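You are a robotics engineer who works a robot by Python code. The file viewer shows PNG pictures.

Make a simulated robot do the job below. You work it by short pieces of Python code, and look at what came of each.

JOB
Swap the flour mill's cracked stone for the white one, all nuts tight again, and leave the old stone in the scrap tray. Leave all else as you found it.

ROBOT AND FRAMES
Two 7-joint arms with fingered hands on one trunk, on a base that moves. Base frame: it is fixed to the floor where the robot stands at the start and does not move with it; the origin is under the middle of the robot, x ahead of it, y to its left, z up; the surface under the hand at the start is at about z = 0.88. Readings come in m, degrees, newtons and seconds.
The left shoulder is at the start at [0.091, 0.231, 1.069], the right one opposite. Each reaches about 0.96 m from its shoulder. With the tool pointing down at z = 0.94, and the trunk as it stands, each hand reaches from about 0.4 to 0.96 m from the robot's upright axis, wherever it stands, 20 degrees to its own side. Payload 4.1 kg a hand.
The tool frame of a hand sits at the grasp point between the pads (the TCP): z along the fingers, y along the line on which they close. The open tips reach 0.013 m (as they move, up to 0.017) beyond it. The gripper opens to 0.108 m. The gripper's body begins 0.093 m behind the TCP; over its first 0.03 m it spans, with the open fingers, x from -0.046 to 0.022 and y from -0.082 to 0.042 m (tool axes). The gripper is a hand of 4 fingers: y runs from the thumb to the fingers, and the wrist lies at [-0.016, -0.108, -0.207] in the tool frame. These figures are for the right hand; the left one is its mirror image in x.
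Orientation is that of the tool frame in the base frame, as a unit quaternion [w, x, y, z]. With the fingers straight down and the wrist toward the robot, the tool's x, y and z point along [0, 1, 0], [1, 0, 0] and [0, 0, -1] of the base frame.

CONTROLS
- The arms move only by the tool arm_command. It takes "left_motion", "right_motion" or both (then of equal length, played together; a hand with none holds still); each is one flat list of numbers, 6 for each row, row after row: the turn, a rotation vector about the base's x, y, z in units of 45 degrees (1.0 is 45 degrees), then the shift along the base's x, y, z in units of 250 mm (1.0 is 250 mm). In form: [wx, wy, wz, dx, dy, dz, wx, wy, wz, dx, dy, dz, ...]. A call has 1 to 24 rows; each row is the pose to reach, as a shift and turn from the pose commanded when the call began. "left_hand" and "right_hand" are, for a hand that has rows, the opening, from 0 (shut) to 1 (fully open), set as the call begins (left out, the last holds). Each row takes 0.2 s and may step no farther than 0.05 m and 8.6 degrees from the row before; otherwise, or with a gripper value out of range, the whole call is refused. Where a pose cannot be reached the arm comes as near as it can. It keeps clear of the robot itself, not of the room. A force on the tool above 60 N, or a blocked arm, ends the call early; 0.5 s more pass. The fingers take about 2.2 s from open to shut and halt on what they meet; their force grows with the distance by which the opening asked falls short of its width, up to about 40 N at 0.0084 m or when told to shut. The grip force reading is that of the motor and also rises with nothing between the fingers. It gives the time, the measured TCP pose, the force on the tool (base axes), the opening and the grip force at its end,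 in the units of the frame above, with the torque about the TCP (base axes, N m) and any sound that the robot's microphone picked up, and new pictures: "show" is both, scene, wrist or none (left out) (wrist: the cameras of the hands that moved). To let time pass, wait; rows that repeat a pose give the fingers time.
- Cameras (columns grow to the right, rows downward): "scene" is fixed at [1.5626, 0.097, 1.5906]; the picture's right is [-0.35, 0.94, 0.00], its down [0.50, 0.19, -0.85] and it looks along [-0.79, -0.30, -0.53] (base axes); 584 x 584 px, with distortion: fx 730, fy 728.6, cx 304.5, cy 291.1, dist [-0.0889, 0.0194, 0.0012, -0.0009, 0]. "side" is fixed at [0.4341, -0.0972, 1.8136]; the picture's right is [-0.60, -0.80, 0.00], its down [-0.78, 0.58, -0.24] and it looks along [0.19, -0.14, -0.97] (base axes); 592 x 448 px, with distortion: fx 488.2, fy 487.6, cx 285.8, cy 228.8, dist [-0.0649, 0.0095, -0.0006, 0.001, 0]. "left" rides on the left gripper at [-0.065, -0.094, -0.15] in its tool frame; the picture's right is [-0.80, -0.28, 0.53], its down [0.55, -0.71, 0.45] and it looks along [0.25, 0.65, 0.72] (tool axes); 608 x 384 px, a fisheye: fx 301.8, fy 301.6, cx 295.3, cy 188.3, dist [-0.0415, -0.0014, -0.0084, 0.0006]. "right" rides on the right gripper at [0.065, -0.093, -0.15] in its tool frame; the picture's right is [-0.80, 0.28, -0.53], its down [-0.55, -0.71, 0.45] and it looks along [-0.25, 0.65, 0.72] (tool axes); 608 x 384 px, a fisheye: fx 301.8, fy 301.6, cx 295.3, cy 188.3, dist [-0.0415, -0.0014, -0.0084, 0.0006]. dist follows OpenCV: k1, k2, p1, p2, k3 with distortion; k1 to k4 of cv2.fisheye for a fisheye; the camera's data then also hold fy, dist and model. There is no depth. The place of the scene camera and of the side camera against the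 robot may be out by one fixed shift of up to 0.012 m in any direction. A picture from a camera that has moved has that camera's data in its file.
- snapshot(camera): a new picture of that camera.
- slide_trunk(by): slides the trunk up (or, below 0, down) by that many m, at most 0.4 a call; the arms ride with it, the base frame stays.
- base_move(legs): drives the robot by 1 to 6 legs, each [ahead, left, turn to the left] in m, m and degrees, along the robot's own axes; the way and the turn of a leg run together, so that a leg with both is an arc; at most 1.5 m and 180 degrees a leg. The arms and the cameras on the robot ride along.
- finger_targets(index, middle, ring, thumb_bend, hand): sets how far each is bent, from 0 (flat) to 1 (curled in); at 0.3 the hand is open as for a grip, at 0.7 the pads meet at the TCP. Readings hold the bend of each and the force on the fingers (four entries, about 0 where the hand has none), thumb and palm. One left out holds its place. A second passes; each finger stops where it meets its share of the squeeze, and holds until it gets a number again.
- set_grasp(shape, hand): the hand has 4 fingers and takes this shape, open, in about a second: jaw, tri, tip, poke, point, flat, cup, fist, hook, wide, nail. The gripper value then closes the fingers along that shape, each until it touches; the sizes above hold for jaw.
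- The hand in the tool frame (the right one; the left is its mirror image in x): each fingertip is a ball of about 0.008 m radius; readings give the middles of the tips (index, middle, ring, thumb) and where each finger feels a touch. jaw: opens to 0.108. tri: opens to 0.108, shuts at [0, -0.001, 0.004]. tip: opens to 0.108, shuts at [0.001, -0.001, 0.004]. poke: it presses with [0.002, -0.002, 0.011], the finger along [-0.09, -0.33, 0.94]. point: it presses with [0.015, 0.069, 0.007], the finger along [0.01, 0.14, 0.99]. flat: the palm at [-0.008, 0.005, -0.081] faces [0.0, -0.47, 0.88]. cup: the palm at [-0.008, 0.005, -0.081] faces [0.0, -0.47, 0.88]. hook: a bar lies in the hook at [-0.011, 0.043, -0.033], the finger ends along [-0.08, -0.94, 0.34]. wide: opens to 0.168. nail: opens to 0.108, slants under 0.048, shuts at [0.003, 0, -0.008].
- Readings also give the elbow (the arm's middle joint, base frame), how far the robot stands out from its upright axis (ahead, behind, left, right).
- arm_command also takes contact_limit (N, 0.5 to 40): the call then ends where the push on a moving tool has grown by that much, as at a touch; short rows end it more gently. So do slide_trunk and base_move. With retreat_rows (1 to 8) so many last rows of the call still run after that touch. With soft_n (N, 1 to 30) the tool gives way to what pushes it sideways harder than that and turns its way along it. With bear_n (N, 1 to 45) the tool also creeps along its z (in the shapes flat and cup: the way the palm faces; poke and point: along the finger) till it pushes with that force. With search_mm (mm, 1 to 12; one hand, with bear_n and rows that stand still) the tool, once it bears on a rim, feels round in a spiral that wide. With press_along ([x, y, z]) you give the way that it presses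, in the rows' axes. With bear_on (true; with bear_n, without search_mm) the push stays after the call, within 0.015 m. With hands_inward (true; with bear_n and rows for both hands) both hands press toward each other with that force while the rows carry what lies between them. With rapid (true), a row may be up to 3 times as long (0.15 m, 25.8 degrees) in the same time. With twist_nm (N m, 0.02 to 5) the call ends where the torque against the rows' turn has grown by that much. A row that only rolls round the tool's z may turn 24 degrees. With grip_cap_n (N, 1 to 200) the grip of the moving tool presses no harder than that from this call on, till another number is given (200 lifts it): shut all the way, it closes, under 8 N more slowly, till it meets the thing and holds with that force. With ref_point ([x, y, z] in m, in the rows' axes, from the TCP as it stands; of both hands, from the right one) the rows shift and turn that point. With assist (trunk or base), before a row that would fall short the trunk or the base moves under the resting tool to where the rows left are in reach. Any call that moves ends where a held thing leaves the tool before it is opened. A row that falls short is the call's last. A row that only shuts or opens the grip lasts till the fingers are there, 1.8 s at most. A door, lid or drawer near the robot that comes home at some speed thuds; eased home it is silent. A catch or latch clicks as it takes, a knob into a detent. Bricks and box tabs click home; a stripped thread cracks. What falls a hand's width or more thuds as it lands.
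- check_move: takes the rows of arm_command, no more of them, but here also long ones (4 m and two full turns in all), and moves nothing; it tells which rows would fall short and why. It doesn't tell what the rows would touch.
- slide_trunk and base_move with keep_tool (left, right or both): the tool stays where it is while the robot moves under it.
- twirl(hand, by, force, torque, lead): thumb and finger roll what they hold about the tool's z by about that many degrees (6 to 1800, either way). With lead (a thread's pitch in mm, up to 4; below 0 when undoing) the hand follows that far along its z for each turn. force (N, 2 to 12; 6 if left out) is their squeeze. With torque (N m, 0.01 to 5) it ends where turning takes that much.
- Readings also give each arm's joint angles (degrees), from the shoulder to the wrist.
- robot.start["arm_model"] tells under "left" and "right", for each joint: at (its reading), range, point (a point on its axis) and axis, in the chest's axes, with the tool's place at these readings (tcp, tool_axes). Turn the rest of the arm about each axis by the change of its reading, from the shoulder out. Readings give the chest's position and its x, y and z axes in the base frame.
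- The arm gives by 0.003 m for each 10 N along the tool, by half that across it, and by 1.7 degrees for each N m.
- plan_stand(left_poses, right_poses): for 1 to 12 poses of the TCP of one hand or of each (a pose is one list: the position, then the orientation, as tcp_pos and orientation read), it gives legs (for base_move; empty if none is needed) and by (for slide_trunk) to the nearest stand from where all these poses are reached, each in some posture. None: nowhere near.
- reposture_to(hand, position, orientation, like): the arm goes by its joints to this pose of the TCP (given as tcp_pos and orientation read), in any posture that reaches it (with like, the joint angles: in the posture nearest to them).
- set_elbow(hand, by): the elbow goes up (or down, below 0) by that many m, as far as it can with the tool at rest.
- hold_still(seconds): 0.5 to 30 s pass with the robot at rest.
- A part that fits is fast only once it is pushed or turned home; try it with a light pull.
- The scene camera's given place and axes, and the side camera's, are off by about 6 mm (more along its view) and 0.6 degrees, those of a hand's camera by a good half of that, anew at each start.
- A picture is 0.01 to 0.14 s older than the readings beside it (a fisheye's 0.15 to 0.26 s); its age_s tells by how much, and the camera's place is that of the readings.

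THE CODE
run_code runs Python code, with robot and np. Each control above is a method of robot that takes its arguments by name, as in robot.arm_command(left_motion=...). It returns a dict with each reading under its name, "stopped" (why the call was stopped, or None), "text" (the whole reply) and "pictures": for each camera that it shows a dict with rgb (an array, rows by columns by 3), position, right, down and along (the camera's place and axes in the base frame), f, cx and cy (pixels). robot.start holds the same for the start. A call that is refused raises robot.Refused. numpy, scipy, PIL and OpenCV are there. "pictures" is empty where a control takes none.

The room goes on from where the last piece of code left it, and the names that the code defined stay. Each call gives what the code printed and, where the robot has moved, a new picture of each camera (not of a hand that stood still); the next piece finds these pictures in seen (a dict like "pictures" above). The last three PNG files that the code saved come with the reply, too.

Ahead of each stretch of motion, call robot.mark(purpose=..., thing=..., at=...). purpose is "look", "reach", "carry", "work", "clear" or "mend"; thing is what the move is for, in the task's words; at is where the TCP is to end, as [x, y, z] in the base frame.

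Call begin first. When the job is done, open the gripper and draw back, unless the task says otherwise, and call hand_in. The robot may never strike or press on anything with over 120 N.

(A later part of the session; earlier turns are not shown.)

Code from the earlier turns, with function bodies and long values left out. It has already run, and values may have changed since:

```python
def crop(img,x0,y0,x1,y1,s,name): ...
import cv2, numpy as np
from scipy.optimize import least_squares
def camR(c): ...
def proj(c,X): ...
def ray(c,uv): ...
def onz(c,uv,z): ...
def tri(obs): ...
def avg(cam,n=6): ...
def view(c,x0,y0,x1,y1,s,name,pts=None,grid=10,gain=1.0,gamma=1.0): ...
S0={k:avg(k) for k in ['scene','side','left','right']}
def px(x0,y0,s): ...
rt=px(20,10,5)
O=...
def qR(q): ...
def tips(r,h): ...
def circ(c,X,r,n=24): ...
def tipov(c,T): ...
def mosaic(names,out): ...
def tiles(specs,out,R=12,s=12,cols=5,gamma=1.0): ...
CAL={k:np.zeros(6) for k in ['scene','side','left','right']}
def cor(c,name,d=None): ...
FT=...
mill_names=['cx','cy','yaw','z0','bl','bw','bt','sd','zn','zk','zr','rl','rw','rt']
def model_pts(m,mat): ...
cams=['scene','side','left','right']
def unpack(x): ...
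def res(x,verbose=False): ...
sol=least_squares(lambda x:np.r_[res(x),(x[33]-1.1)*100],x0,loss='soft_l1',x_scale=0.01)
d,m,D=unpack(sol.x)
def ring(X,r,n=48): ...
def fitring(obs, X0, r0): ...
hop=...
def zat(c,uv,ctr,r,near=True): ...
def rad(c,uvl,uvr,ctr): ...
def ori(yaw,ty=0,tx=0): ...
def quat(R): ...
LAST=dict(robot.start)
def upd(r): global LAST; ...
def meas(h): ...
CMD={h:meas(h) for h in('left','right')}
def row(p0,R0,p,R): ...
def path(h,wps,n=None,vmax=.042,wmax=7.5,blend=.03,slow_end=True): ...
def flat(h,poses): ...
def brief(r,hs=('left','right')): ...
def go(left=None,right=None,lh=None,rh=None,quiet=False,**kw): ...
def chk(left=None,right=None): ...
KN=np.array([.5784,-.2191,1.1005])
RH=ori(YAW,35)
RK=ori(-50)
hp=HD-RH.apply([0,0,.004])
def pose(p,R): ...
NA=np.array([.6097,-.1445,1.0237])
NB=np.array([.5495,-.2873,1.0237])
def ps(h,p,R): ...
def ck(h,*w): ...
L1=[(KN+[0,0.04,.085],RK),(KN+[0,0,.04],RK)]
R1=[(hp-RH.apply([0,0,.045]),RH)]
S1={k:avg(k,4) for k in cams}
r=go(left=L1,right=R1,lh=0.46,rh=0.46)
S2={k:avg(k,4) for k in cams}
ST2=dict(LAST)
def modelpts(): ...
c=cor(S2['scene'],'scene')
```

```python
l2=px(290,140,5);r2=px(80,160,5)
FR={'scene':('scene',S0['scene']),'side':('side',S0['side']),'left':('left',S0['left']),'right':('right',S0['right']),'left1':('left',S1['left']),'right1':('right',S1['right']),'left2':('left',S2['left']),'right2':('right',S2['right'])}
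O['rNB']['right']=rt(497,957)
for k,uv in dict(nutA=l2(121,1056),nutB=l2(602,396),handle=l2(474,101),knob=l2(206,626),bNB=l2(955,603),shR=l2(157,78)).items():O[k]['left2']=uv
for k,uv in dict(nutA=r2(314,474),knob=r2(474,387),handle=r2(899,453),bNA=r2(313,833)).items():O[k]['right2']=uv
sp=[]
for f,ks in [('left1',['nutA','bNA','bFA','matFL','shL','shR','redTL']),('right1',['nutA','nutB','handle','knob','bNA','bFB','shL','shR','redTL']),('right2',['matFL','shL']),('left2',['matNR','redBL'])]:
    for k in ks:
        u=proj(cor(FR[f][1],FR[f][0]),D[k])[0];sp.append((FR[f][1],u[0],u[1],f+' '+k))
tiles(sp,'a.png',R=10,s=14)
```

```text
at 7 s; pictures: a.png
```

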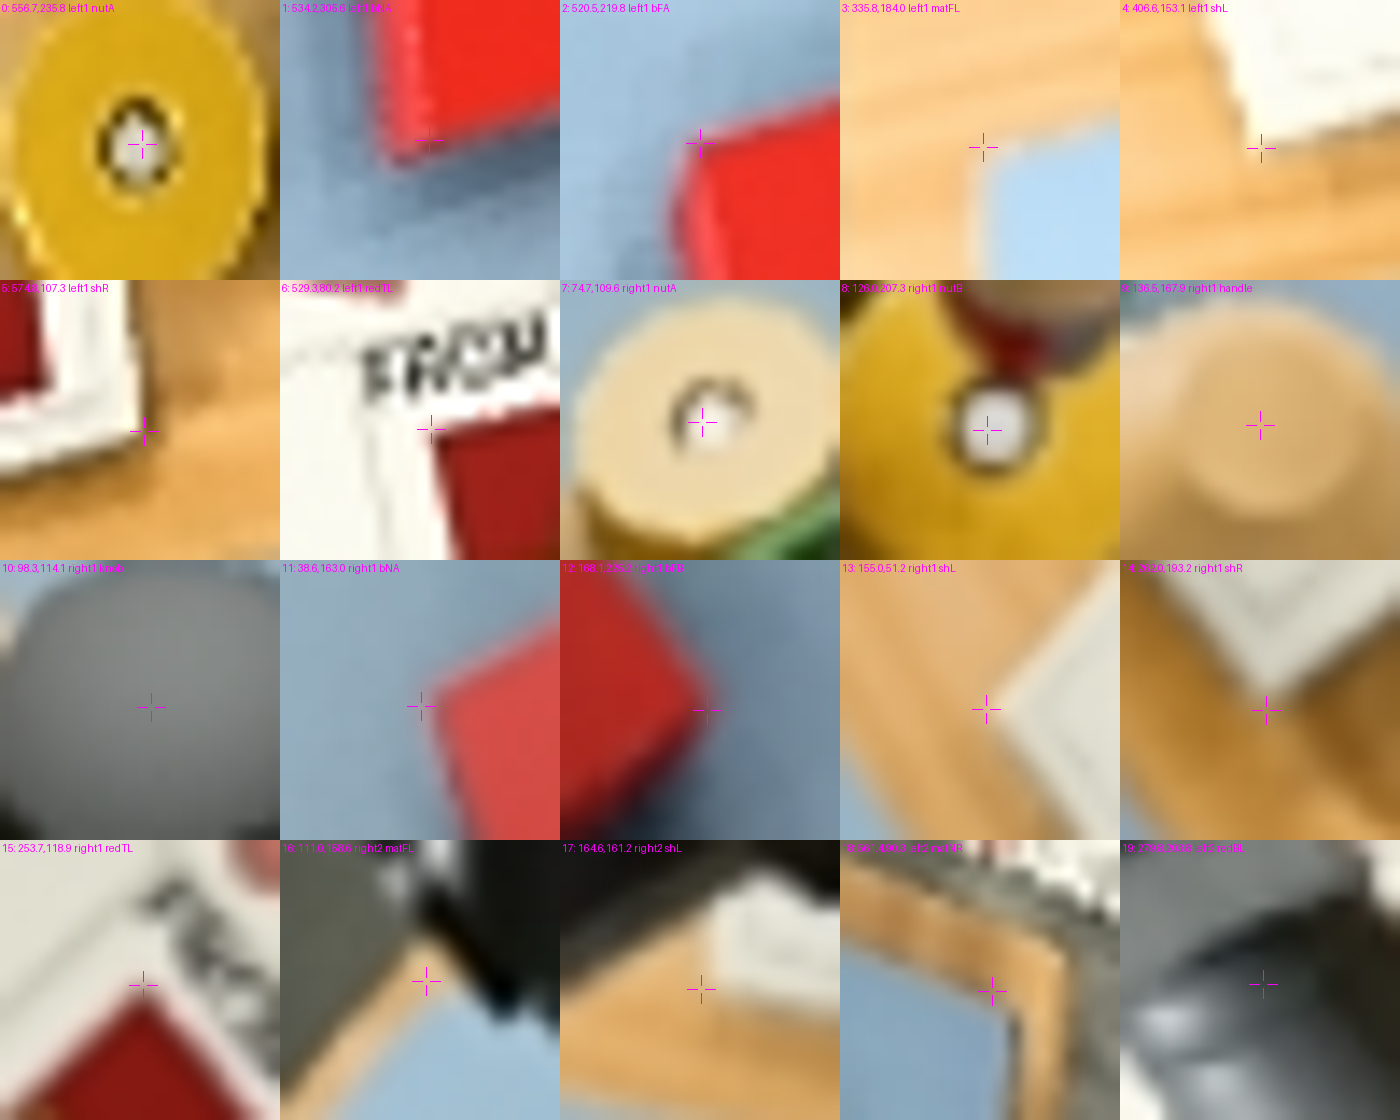

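```python
adj={0:(-4,2),1:(0,8),2:(0,-2),3:(0,2),4:(-4,4),5:(2,2),6:(0,1),7:(10,-2),8:(8,-5),9:(10,4),11:(4,-8),12:(10,-2),13:(4,0),14:(0,-4),15:(0,0),16:(20,6),17:(10,2),18:(18,22)}
for i,(dx,dy) in adj.items():
    f,k=sp[i][3].split();O[k][f]=np.array([sp[i][1]+dx/14,sp[i][2]+dy/14])
TL2,TR2=tips(ST2,'left'),tips(ST2,'right');s3=px(235,130,8)
FT+=[('right2',TL2[0],r2(556,128),1.5),('right2',TL2[3],r2(213,345),1.5),('right2',TR2[0],r2(1066,200),1.5),('right2',TR2[1],r2(1173,272),1.5),
('scene',TL2[0],s3(645,590),.8),('scene',TL2[3],s3(964,545),.8),('scene',TR2[3],s3(515,368),.8),('scene',TR2[0],s3(326,448),.8),('scene',TR2[1],s3(274,478),.8)]
hf=[f for f in FR if FR[f][0] in('left','right')]
NX=len(sol.x)
def frames(x):
    d,m,D=unpack(x[:NX]);C={}
    for f,(k,c) in FR.items():
        dd=d[k].copy()
        if f in hf:dd=dd+x[NX+6*hf.index(f):NX+6*hf.index(f)+6]
        C[f]=cor(c,k,dd)
    return d,m,D,C
def res2(x,verbose=False):
    d,m,D,C=frames(x);r=[]
    for k,o in O.items():
        for c,uv in o.items():
            e=proj(C[c],D[k])[0]-uv;r+=list(e/(0.3 if k[:3]=='nut' else .6))
            if verbose and np.abs(e).max()>1:print(k,c,e)
    for c,X,uv,s in FT:
        e=proj(C[c],X)[0]-uv;r+=list(e/s)
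    for k in cams:
        sr,stt=(np.radians(.6),.009) if k in('scene','side') else (np.radians(.35),.0035)
        r+=list(d[k][:3]/sr)+list(d[k][3:]/stt)
    e=x[NX:].reshape(-1,6);r+=list((e[:,:3]/np.radians(.08)).ravel())+list((e[:,3:]/.0005).ravel())+[(x[33]-1.1)*100]
    return np.array(r)
sol2=least_squares(res2,np.r_[sol.x,np.zeros(6*len(hf))],loss='soft_l1',x_scale=.01)
res2(sol2.x,True);d,m,D,CC=frames(sol2.x)
for k in cams:CAL[k]=d[k].copy();print(k,np.degrees(d[k][:3]),d[k][3:]*1000)
print({a:float(round(b,4)) for a,b in zip(mill_names,m)},np.degrees(m[2]));print({k:D[k] for k in ['nutA','nutB','knob','handle']})
print(sol2.x[NX:].reshape(-1,6)*[57,57,57,1e3,1e3,1e3])
```

```text
bNB right [-1.5092 -0.8688]
rNB right [-0.1695 -1.4284]
scene [-0.5514 -0.3853 -0.054 ] [  0.2082  -9.3795 -10.6011]
side [-0.0105  0.3962 -0.372 ] [ 3.1878 -2.4327 -4.0286]
left [-0.2757 -0.0153  0.0714] [1.6912 1.3127 7.8656]
right [ 0.0953 -0.0561 -0.1245] [-1.2721  2.2906  0.7297]
{'cx': 0.5798, 'cy': -0.2156, 'yaw': -0.3995, 'z0': 0.8948, 'bl': 0.1986, 'bw': 0.1396, 'bt': 0.0212, 'sd': 0.0778, 'zn': 1.023, 'zk': 1.1, 'zr': 1.0024, 'rl': 0.1895, 'rw': 0.0482, 'rt': 0.0111} -22.888557888836633
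{'nutA': array([ 0.6101, -0.1439,  1.023 ]), 'nutB': array([ 0.5495, -0.2873,  1.023 ]), 'knob': array([ 0.5779, -0.2192,  1.0997]), 'handle': array([ 0.5471, -0.2937,  1.1177])}
[[ 0.0014  0.0049 -0.0005  0.0104  0.2671 -0.1474]
 [-0.0089 -0.0483 -0.0065  0.2411 -0.0895  0.2543]
 [ 0.0003  0.0004 -0.0061  0.0194  0.0507 -0.0415]
 [ 0.0181  0.0008  0.0075  0.0052  0.0485 -0.2266]
 [-0.0131 -0.0061  0.0103  0.0013 -0.3059  0.2856]
 [-0.0041  0.0427 -0.0071 -0.2837  0.08   -0.0057]]
at 7 s; pictures: none, as the robot has not moved
```

```python
KN=D['knob'].copy();NA=D['nutA'].copy();NB=D['nutB'].copy();MC=np.array([m[0],m[1],0]);Z0=m[3]
def sync(*hs):
    for h in (hs or ('left','right')):CMD[h]=meas(h)
def mark(p,t,at): robot.mark(purpose=p,thing=t,at=[round(float(x),4) for x in at])
def hold(h,n,op=None,**kw):
    a={h+'_motion':[0.]*6*n}
    if op is not None:a[h+'_hand']=op
    r=upd(robot.arm_command(**a,**kw));brief(r,[h]);return r
sync()
HD=np.array([.5473,-.2933,1.098]);hp=HD-RH.apply([0,.0008,.004])
kp=KN+[0,0,-.0062]-RK.apply([.0015,-.0003,.0044])
mark('reach','crank handle and top knob nut',kp)
r=go(left=[(kp,RK)],right=[(hp,RH)],vmax=.015)
print(kp,hp)
r=hold('right',1,0.0,grip_cap_n=14)
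print(r['right_fingertips'],r['right_finger forces'])
S3={k:avg(k,3) for k in cams};ST3=dict(LAST)
c=cor(S3['left'],'left');view(c,240,130,460,330,5,'a.png',gamma=.8)
view(S3['scene'],265,160,385,280,8,'b.png',gamma=.8)
```

```text
t=9.2 stopped=None
 left: p=[0.5764, -0.222, 1.0962] yaw=-50.1 z=[-0.002 -0.001 -1.   ] F=[-0.8, 0.4, 0.6] T=[-0.02, 0.02, 0.0] gap=0.047 gf=0.0 ff=[0.0, 0.0, 0.0, 0.0, 0.0, 0.0]
 right: p=[0.546, -0.2942, 1.1023] yaw=-22.8 z=[ 0.223  0.529 -0.819] F=[-0.4, 0.7, 0.4] T=[0.0, 0.0, 0.0] gap=0.049 gf=0.0 ff=[0.0, 0.0, 0.0, 0.0, 0.1, 0.0]
[ 0.577  -0.2204  1.0979] [ 0.5457 -0.2951  1.1013]
t=11.1 stopped=None
 right: p=[0.546, -0.2942, 1.102] yaw=-22.8 z=[ 0.223  0.529 -0.819] F=[-0.5, 0.1, 1.1] T=[0.0, -0.03, 0.0] gap=0.0168 gf=10.1 ff=[3.6, 5.2, 0.1, 0.1, 8.5, 0.0]
[[0.0101, 0.0154, 0.0041], [-0.01, 0.0143, 0.0042], [-0.0263, -0.0068, -0.0621], [0.0001, -0.0169, 0.0032]] [3.6, 5.2, 0.1, 0.1, 8.5, 0.0]
at 11 s; pictures: scene, right, left, side, a.png, b.png
```

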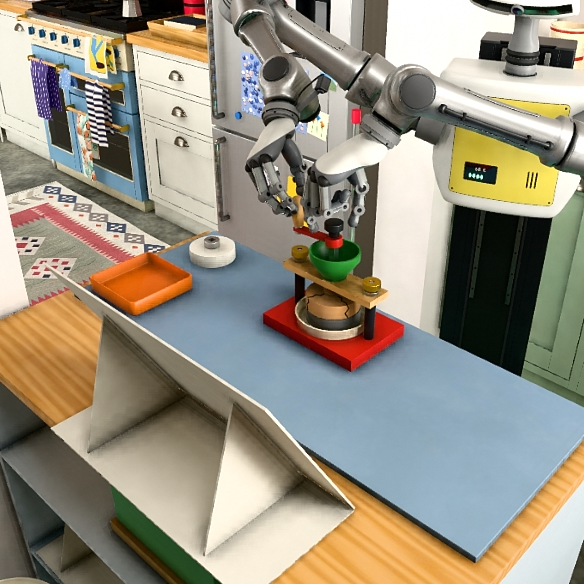

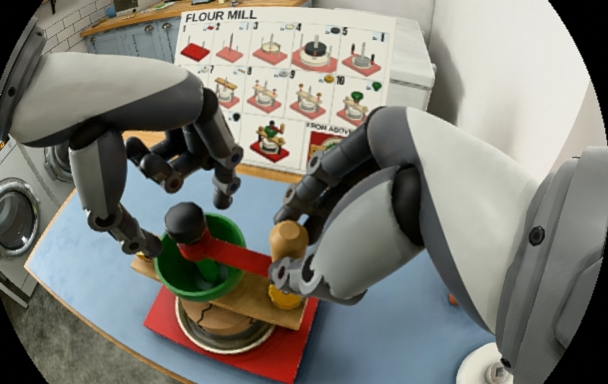

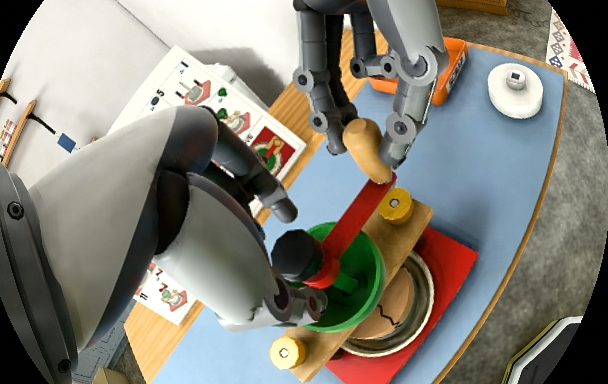

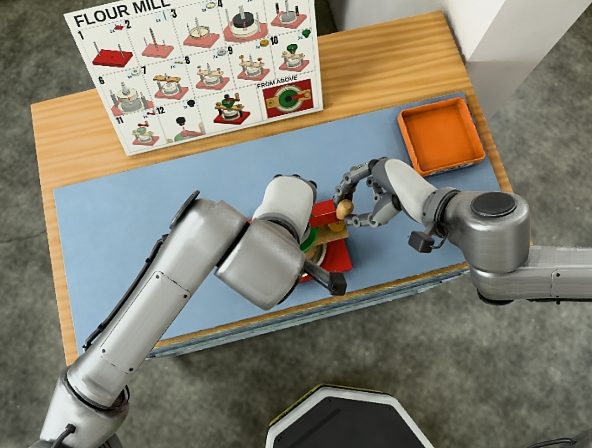

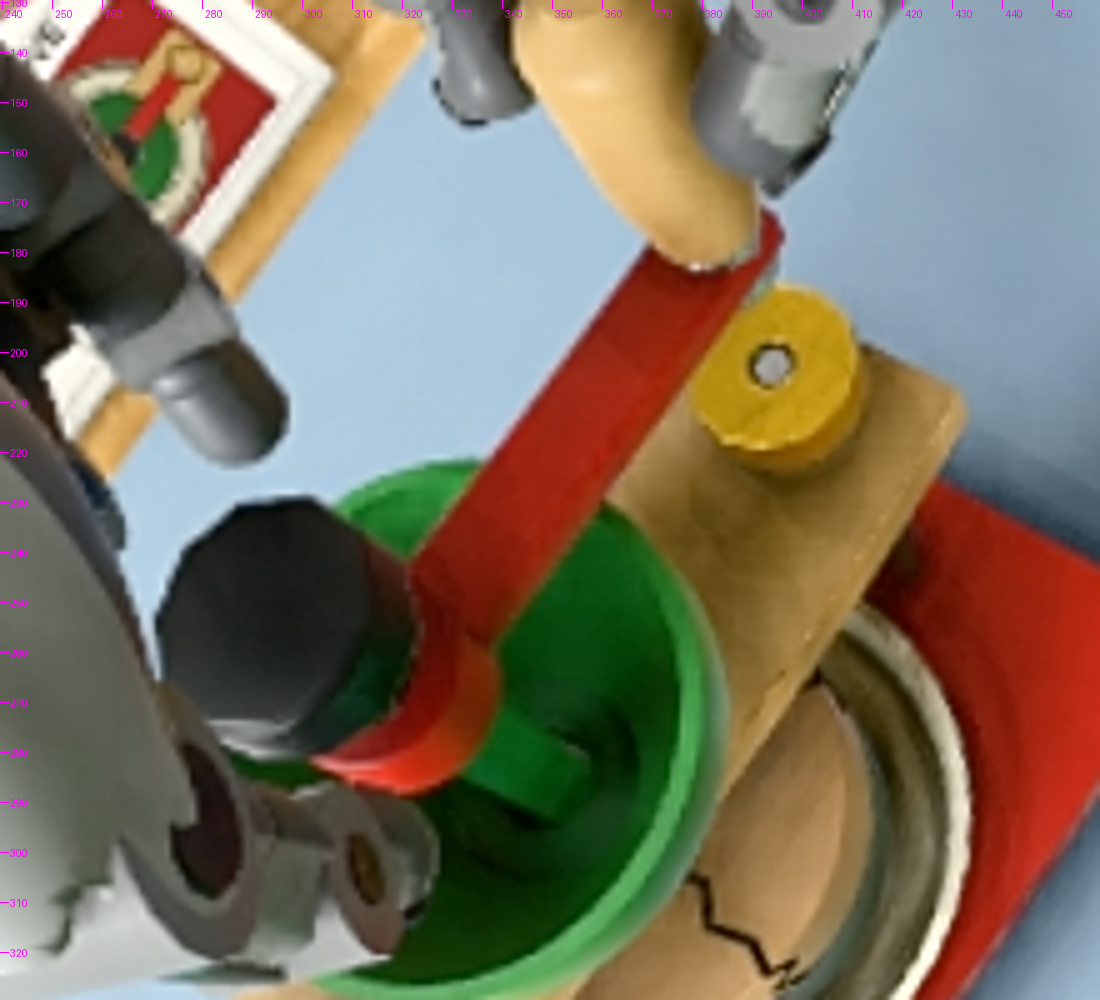

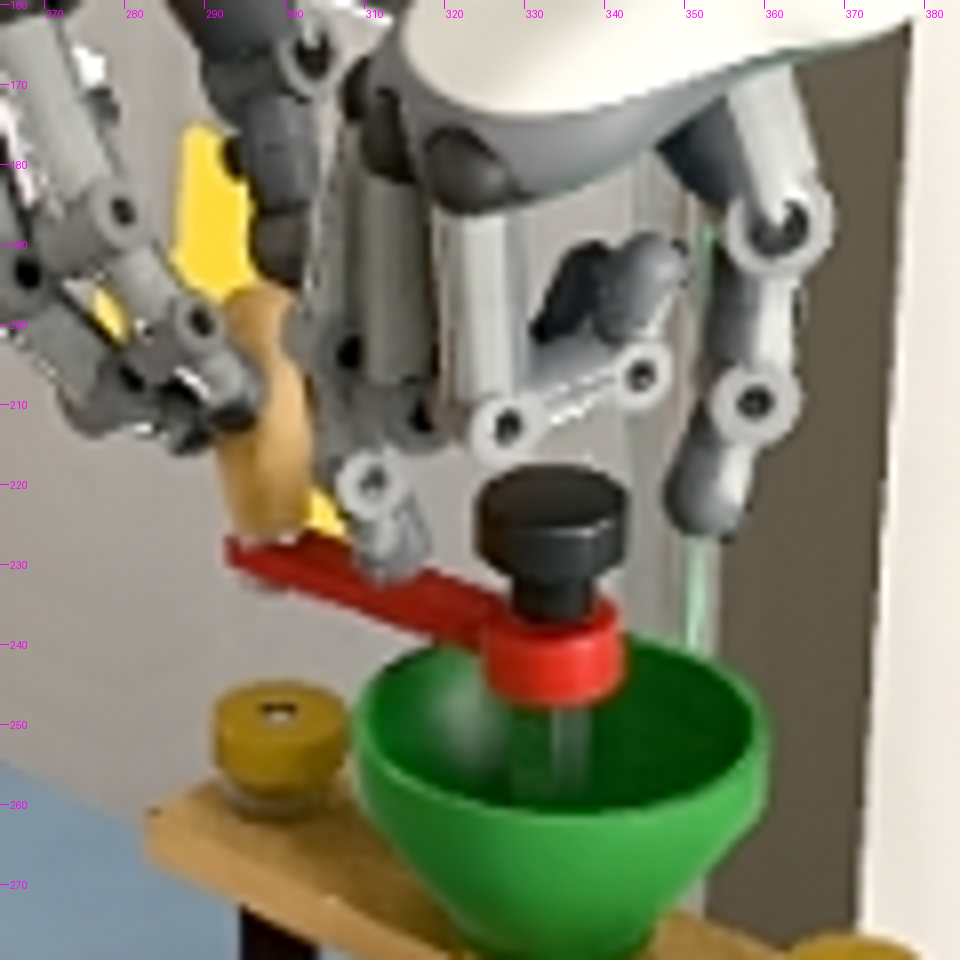

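```python
def nudge(h,tgt,R=None,op=None,n=1,**kw):
    p,Rm=meas(h);dp=np.array(tgt)-p
    w=np.zeros(3) if R is None else np.degrees((R*Rm.inv()).as_rotvec())/45
    a={h+'_motion':[float(x) for k in range(1,n+1) for x in np.r_[w,dp/.25]*k/n]}
    if op is not None:a[h+'_hand']=op
    r=upd(robot.arm_command(**a,**kw));CMD[h]=(np.array(tgt,float),R if R is not None else CMD[h][1]);brief(r,[h]);return r
mark('work','top knob nut',kp)
r=nudge('left',kp)
r=upd(robot.twirl(hand='left',by=-180,force=8,lead=-2))
print(r['text'])
S4={k:avg(k,3) for k in cams};ST4=dict(LAST)
view(S4['left'],240,130,460,330,5,'a.png',gamma=.8)
view(S4['scene'],265,160,385,280,8,'b.png',gamma=.8)
```

```text
t=11.8 stopped=None
 left: p=[0.5764, -0.2188, 1.0984] yaw=-50.1 z=[-0.002 -0.001 -1.   ] F=[-0.8, -0.2, -0.3] T=[0.0, 0.0, -0.01] gap=0.047 gf=0.2 ff=[0.0, 0.1, 0.0, 0.0, 0.0, 0.0]
clock: 42.5
left_tcp_pos: [0.5758, -0.2184, 1.0997]
left_orientation: [0.004, 0.641, 0.768, -0.001]
left_contact_force: [-0.5, 0.7, -0.2]
left_mean force: [0.07, -0.01, -0.02]
left_torque: [0.02, 0.0, 0.01]
left_finger_gap: 0.0362
left_gripper_force: 0.1
left_shape: tip
left_bend: [0.56, 0.94, 0.95, 0.57]
left_finger forces: [0.1, 0.1, 0.0, 0.1, 0.0, 0.1]
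left_fingertips: [[0.0004, 0.026, 0.0036], [0.0093, -0.0057, -0.052], [0.0266, -0.0071, -0.0603], [0.002, -0.0253, 0.003]]
left_joint angles: [114.3, 11.0, -72.6, 66.6, -106.7, 94.0, -92.0]
left_elbow: [0.4273, 0.1143, 1.3101]
right_tcp_pos: [0.5459, -0.2942, 1.1019]
right_orientation: [-0.166, 0.794, 0.528, 0.251]
right_contact_force: [0.1, -0.1, 0.2]
right_mean force: [-0.11, -0.01, 0.03]
right_torque: [-0.04, 0.04, 0.04]
right_finger_gap: 0.0159
right_gripper_force: 14.1
right_shape: tri
right_bend: [0.65, 0.66, 1.0, 0.63]
right_finger forces: [7.0, 7.7, 0.1, 0.0, 12.5, 0.0]
right_fingertips: [[0.0095, 0.0153, 0.0039], [-0.0098, 0.0135, 0.0044], [-0.0269, -0.0053, -0.0717], [0.0001, -0.0169, 0.0032]]
right_touch: [[0.0075, 0.0096, 0.0018], [-0.0082, 0.009, 0.0068], -, [-0.0004, -0.0122, 0.003]]
right_joint angles: [-10.8, 122.7, 9.8, 138.8, 58.9, -31.0, 119.3]
right_elbow: [0.1159, -0.5602, 1.3474]
trunk travel left (down, up): [-0.651, 0.289]
robot x, y, heading: [0.0025, 0.0007, -0.1]
stands out: [0.631, 0.289, 0.31, 0.649]
chest position: [0.0026, -0.0024, 1.1436]
chest axes: [[1.0, 0.0, -0.0035], [0.0, 1.0, 0.0025], [0.0035, -0.0025, 1.0]]
fingers rolled: -180.0
strokes: 3
at 42 s; pictures: scene, left, side, a.png, b.png
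```

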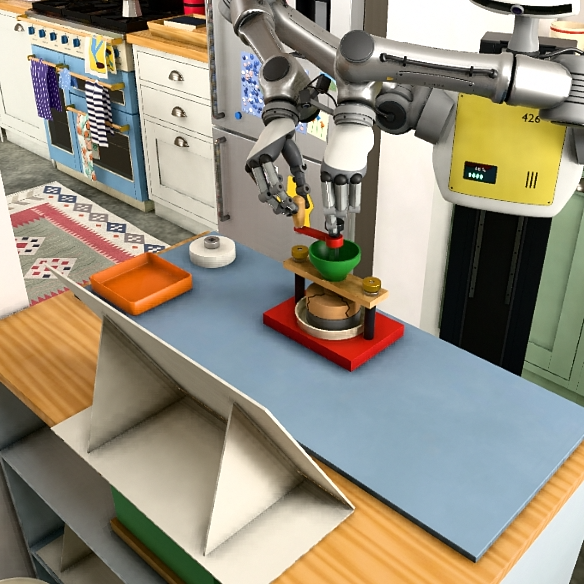

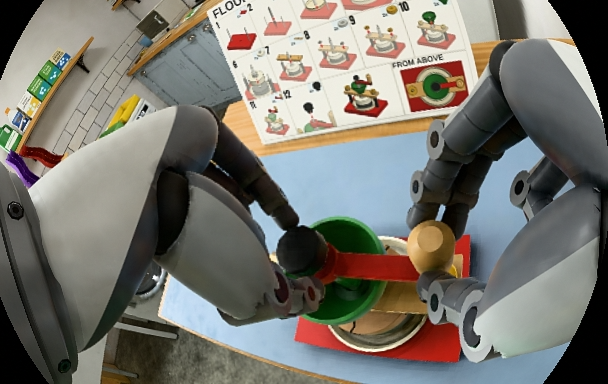

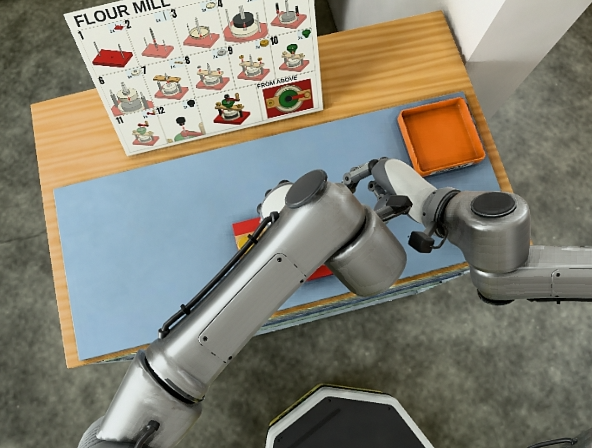

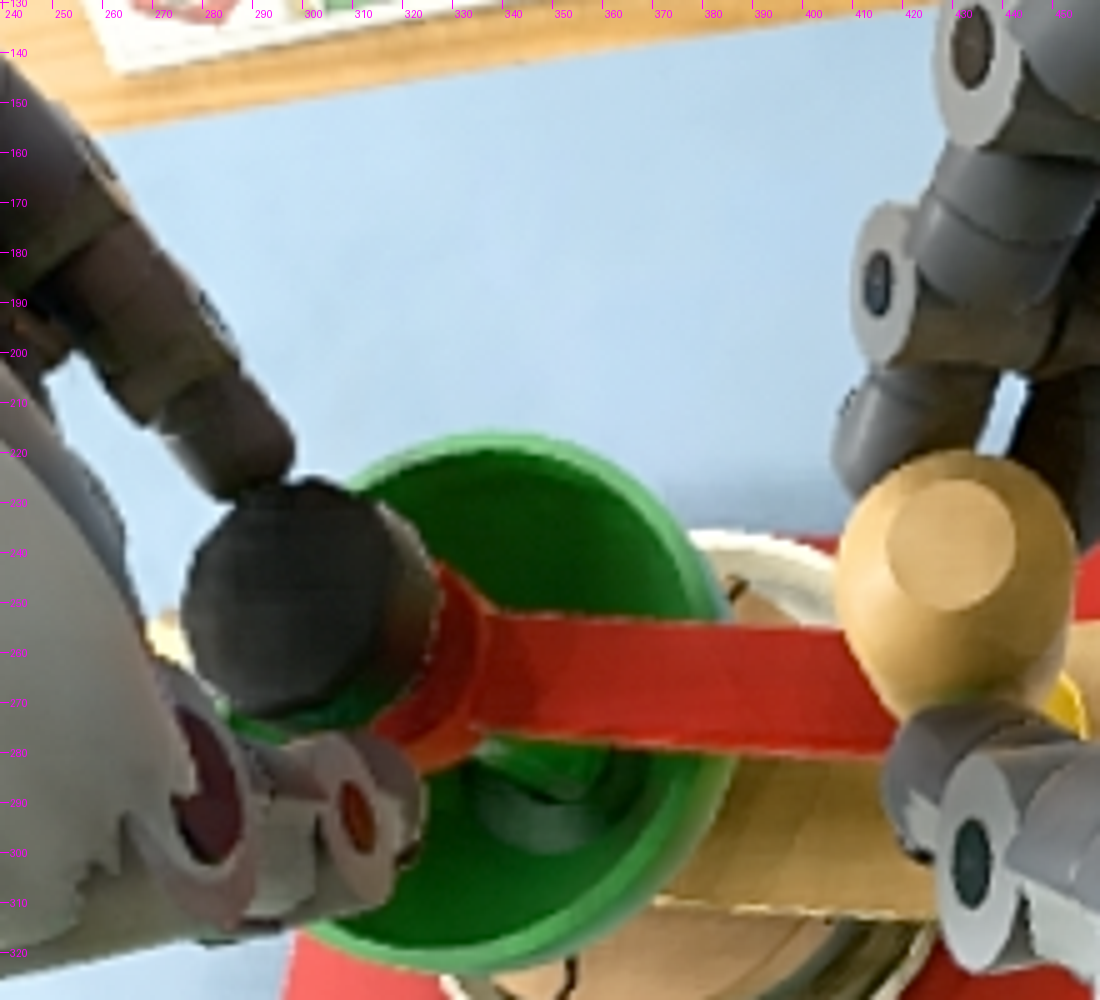

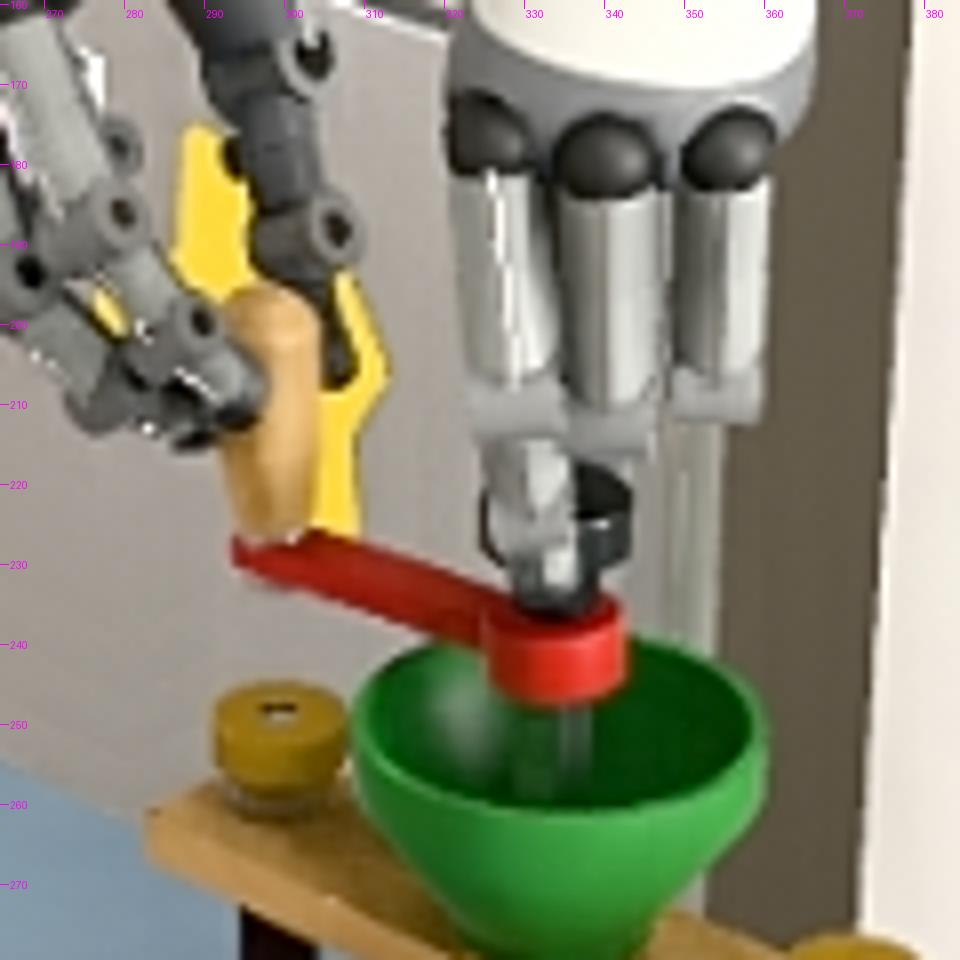

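```python
view(S3['right'],150,190,230,280,9,'/tmp/p1.png',gamma=.6)
view(S4['right'],150,190,230,280,9,'/tmp/p2.png',gamma=.6)
mosaic(['/tmp/p1.png','/tmp/p2.png'],'a.png')
view(S4['right'],0,0,608,384,2,'b.png',grid=0)
view(S4['side'],300,150,500,330,5,'c.png',grid=0)
print(S4['left']['position'],S4['right']['position'])
```

```text
[ 0.4966 -0.2984  1.2527] [ 0.4468 -0.2888  1.264 ]
at 42 s; pictures: a.png, b.png, c.png
```

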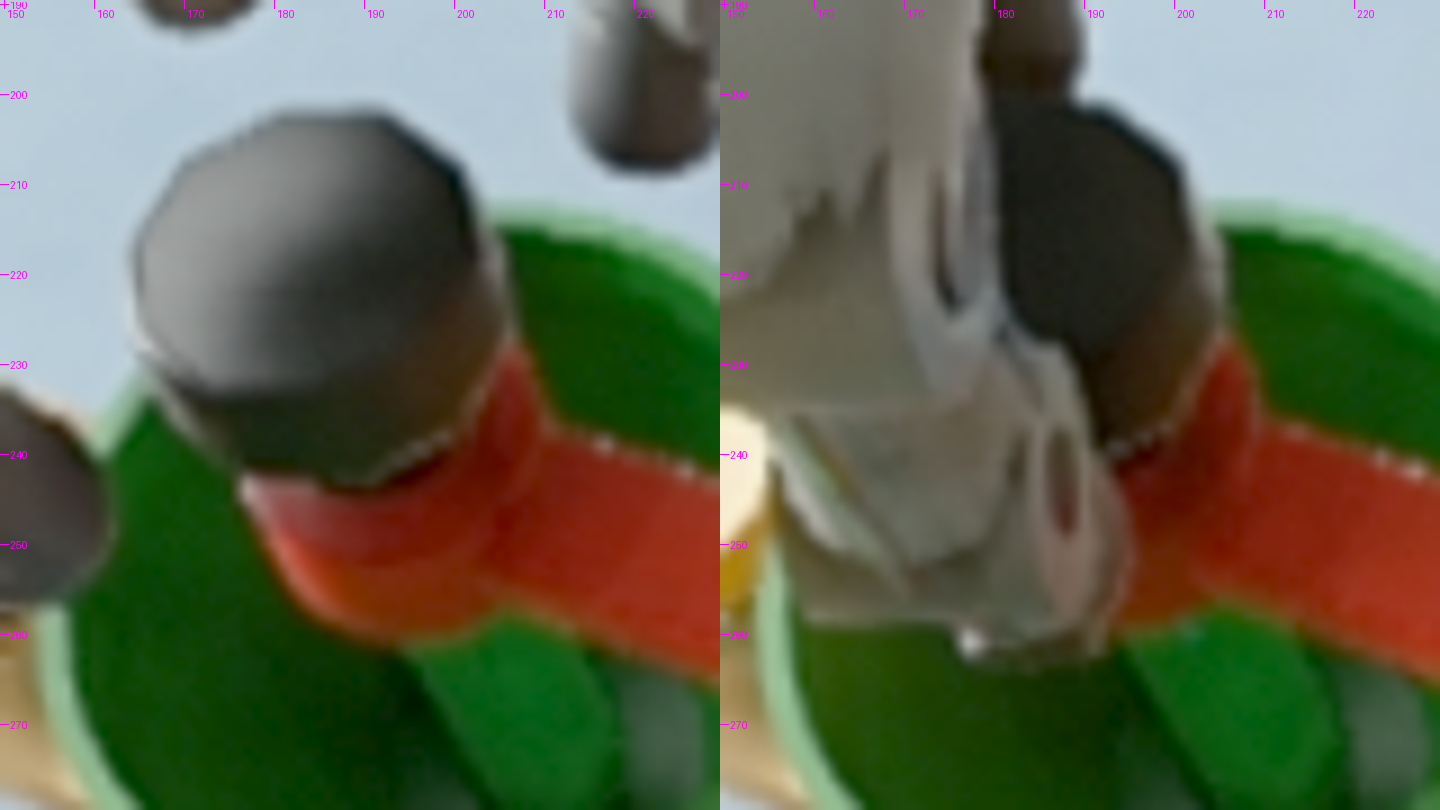

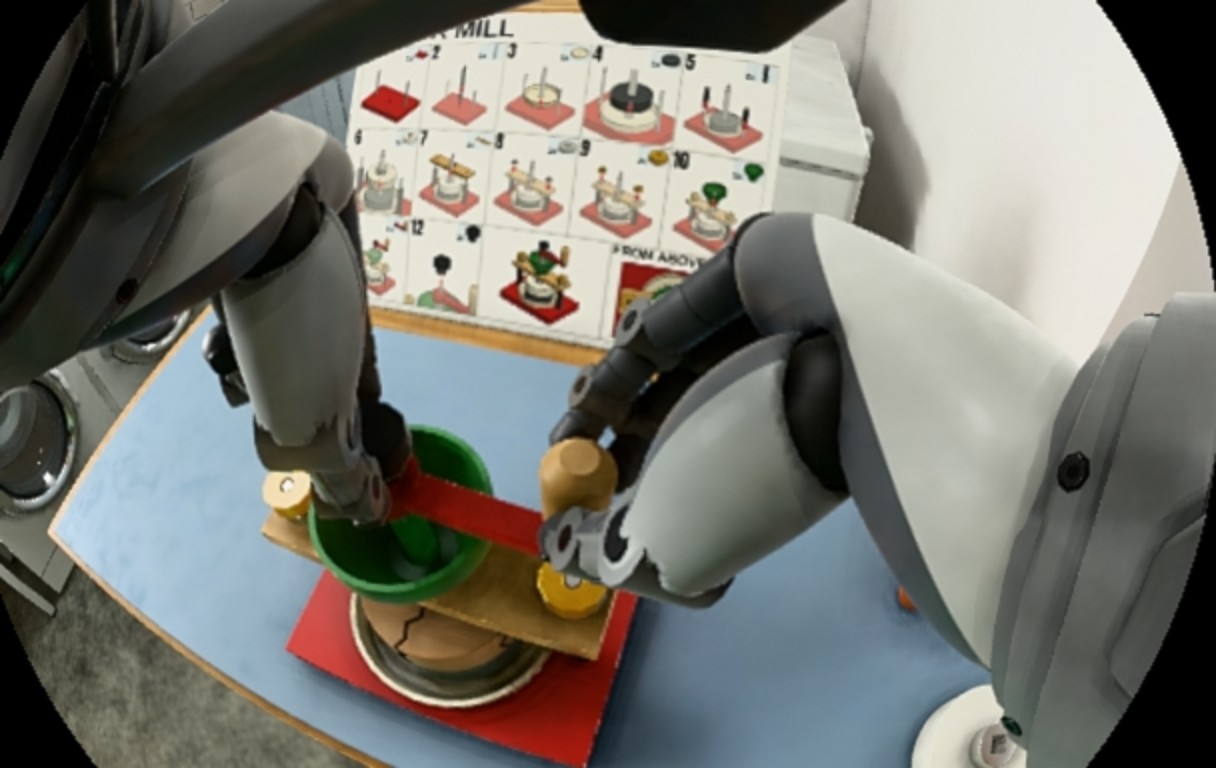

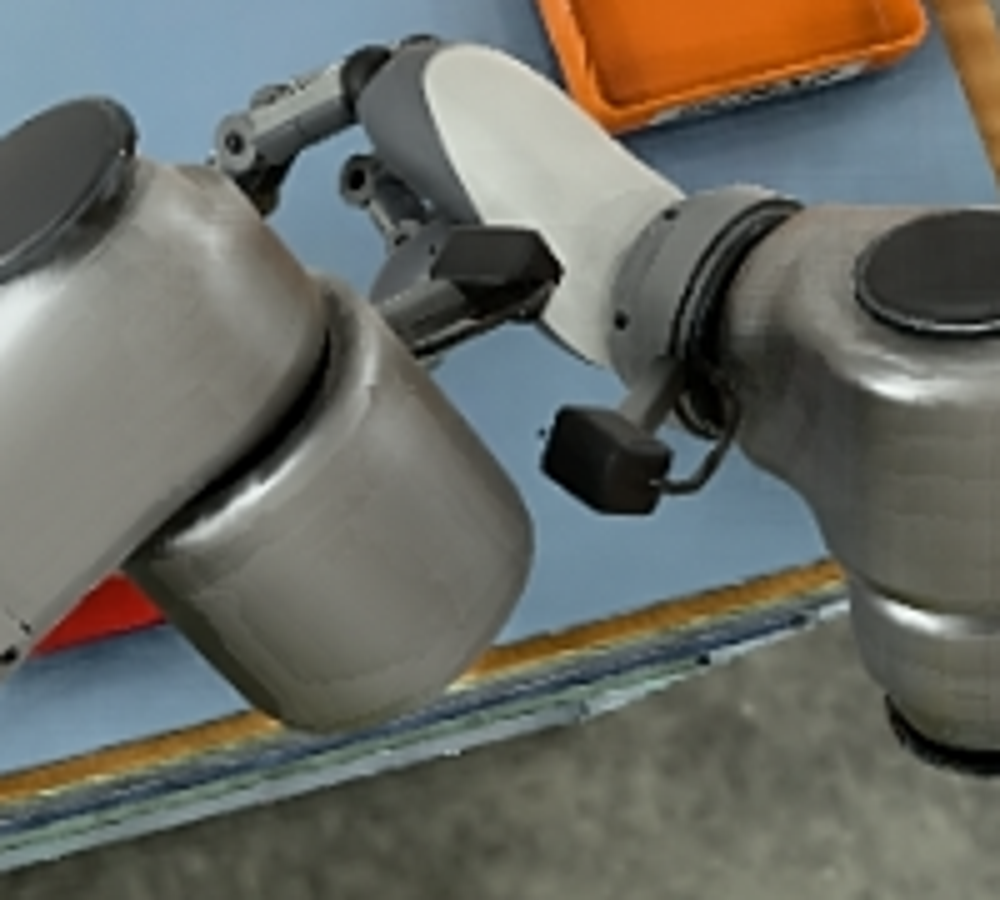

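```python
sync()
def camc(h,p,R): return p+R.apply([-.068 if h=='left' else .068,-.102,-.159])
pl=CMD['left'][0]
for yw,ty in [(-22.8,35),(-22.8,55),(-22.8,60),(0,45),(0,55),(10,50),(-10,55)]:
    R=ori(yw,ty);p=HD-R.apply([0,.0008,.004])
    cr=camc('right',p,R)
    body=np.array([p+R.apply(q) for q in [[.025,.04,-.09],[.025,0,-.12],[.025,-.05,-.14],[.025,-.08,-.16],[.03,-.11,-.2]]])
    ds=[min(np.linalg.norm(camc('left',pl,ori(y))-cr) for y in range(-60,41,5)),min(np.linalg.norm(camc('left',pl,ori(y))-body,axis=1).min() for y in range(-60,41,5))]
    print(yw,ty,np.round(ds,3),ck('right',(p,R)))
for y in (25,40,55,-55,-62,-70,-80):print(y,ck('left',(pl,ori(y))))
```

```text
-22.8 35 [0.034 0.04 ] every row is in reach
-22.8 55 [0.08  0.082] every row is in reach
-22.8 60 [0.092 0.093] every row is in reach
0 45 [0.071 0.062] every row is in reach
0 55 [0.093 0.082] every row is in reach
10 50 [0.086 0.074] every row is in reach
-10 55 [0.088 0.082] every row is in reach
25 every row is in reach
40 every row is in reach
55 every row is in reach
-55 every row is in reach
-62 every row is in reach
-70 left hand would fall short: row 1 (row 1: joint 7 at its end (1 is at the shoulder); short by 0.0 m and 6.0 degrees; another posture of the arm reaches the last pose; with assist the robot looks for a place from which the rows are in reach)
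-80 left hand would fall short: row 1 (row 1: joint 7 at its end (1 is at the shoulder); short by 0.0 m and 16.0 degrees; another posture of the arm reaches the last pose; with assist the robot looks for a place from which the rows are in reach)
at 42 s; pictures: scene, side
```

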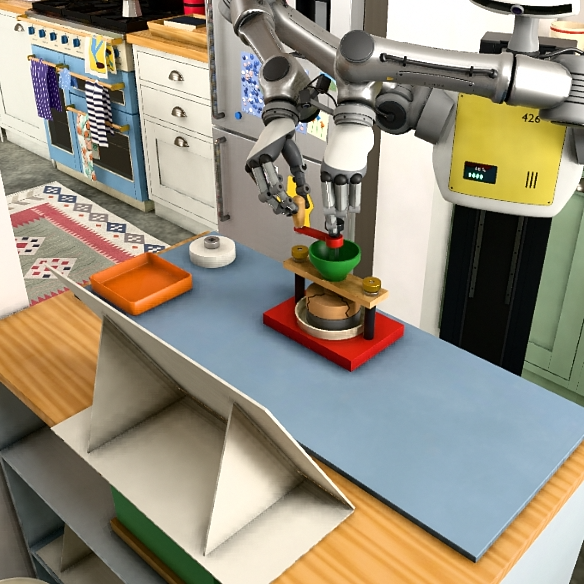

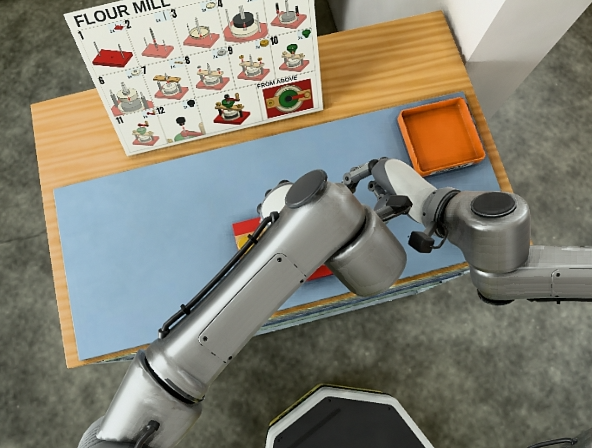

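```python
RH=ori(-10,55);HD=np.array([.5475,-.2927,1.098]);hp=HD-RH.apply([0,.0004,.004])
mark('mend','crank handle',hp)
r=hold('right',1,0.30)
r=go(right=[(hp,RH)],left=[(pl,ori(-10))])
mark('work','top knob nut',pl)
r=go(right=[(hp,RH)],left=[(pl,ori(-57))],rh=0.0,grip_cap_n=14)
print(r['right_fingertips'],r['left_joint angles'],r['right_joint angles'])
S5={k:avg(k,3) for k in cams};ST5=dict(LAST)
def lov(c,pts): return proj(cor(c,'left'),pts)
view(S5['left'],250,200,350,300,9,'a.png',lov(S5['left'],np.vstack([ring(KN,.0147,24),KN])),gamma=.6)
view(S5['scene'],265,160,385,280,8,'b.png',gamma=.8)
```

```text
t=43.9 stopped=None
 right: p=[0.5459, -0.2942, 1.1023] yaw=-22.8 z=[ 0.223  0.529 -0.819] F=[0.1, -0.3, 0.3] T=[0.01, -0.01, 0.02] gap=0.0321 gf=0.0 ff=[0.1, 0.1, 0.0, 0.1, 0.0, 0.0]
t=46.1 stopped=None
 left: p=[0.5779, -0.2185, 1.0999] yaw=-10.1 z=[ 0.  0. -1.] F=[-0.2, -0.3, 0.1] T=[0.01, 0.01, 0.03] gap=0.0372 gf=0.0 ff=[0.0, 0.0, 0.0, 0.0, 0.0, 0.0]
 right: p=[0.5471, -0.2953, 1.0989] yaw=-10.1 z=[ 0.144  0.808 -0.571] F=[-0.1, -0.3, 0.4] T=[-0.01, -0.01, -0.02] gap=0.0325 gf=0.1 ff=[0.1, 0.0, 0.0, 0.1, 0.0, 0.0]
t=48.9 stopped=None
 left: p=[0.5773, -0.2176, 1.1001] yaw=-56.8 z=[-0.005 -0.004 -1.   ] F=[-0.7, 0.5, 1.5] T=[0.01, 0.01, -0.02] gap=0.0372 gf=0.0 ff=[0.0, 0.1, 0.0, 0.1, 0.1, 0.0]
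 right: p=[0.5474, -0.2954, 1.0993] yaw=-10.1 z=[ 0.144  0.808 -0.571] F=[0.6, 1.3, -0.5] T=[-0.02, 0.02, 0.0] gap=0.0181 gf=9.7 ff=[4.1, 4.9, 0.1, 0.0, 8.7, 0.1]
[[0.0096, 0.0148, 0.0041], [-0.0089, 0.0155, 0.004], [-0.0272, -0.0049, -0.071], [0.0, -0.018, 0.0036]] [99.8, 20.8, -62.7, 72.3, -93.8, 67.3, -162.3] [-6.0, 113.3, -0.9, 133.8, 77.1, -7.1, 94.1]
at 49 s; pictures: scene, right, left, side, a.png, b.png
```

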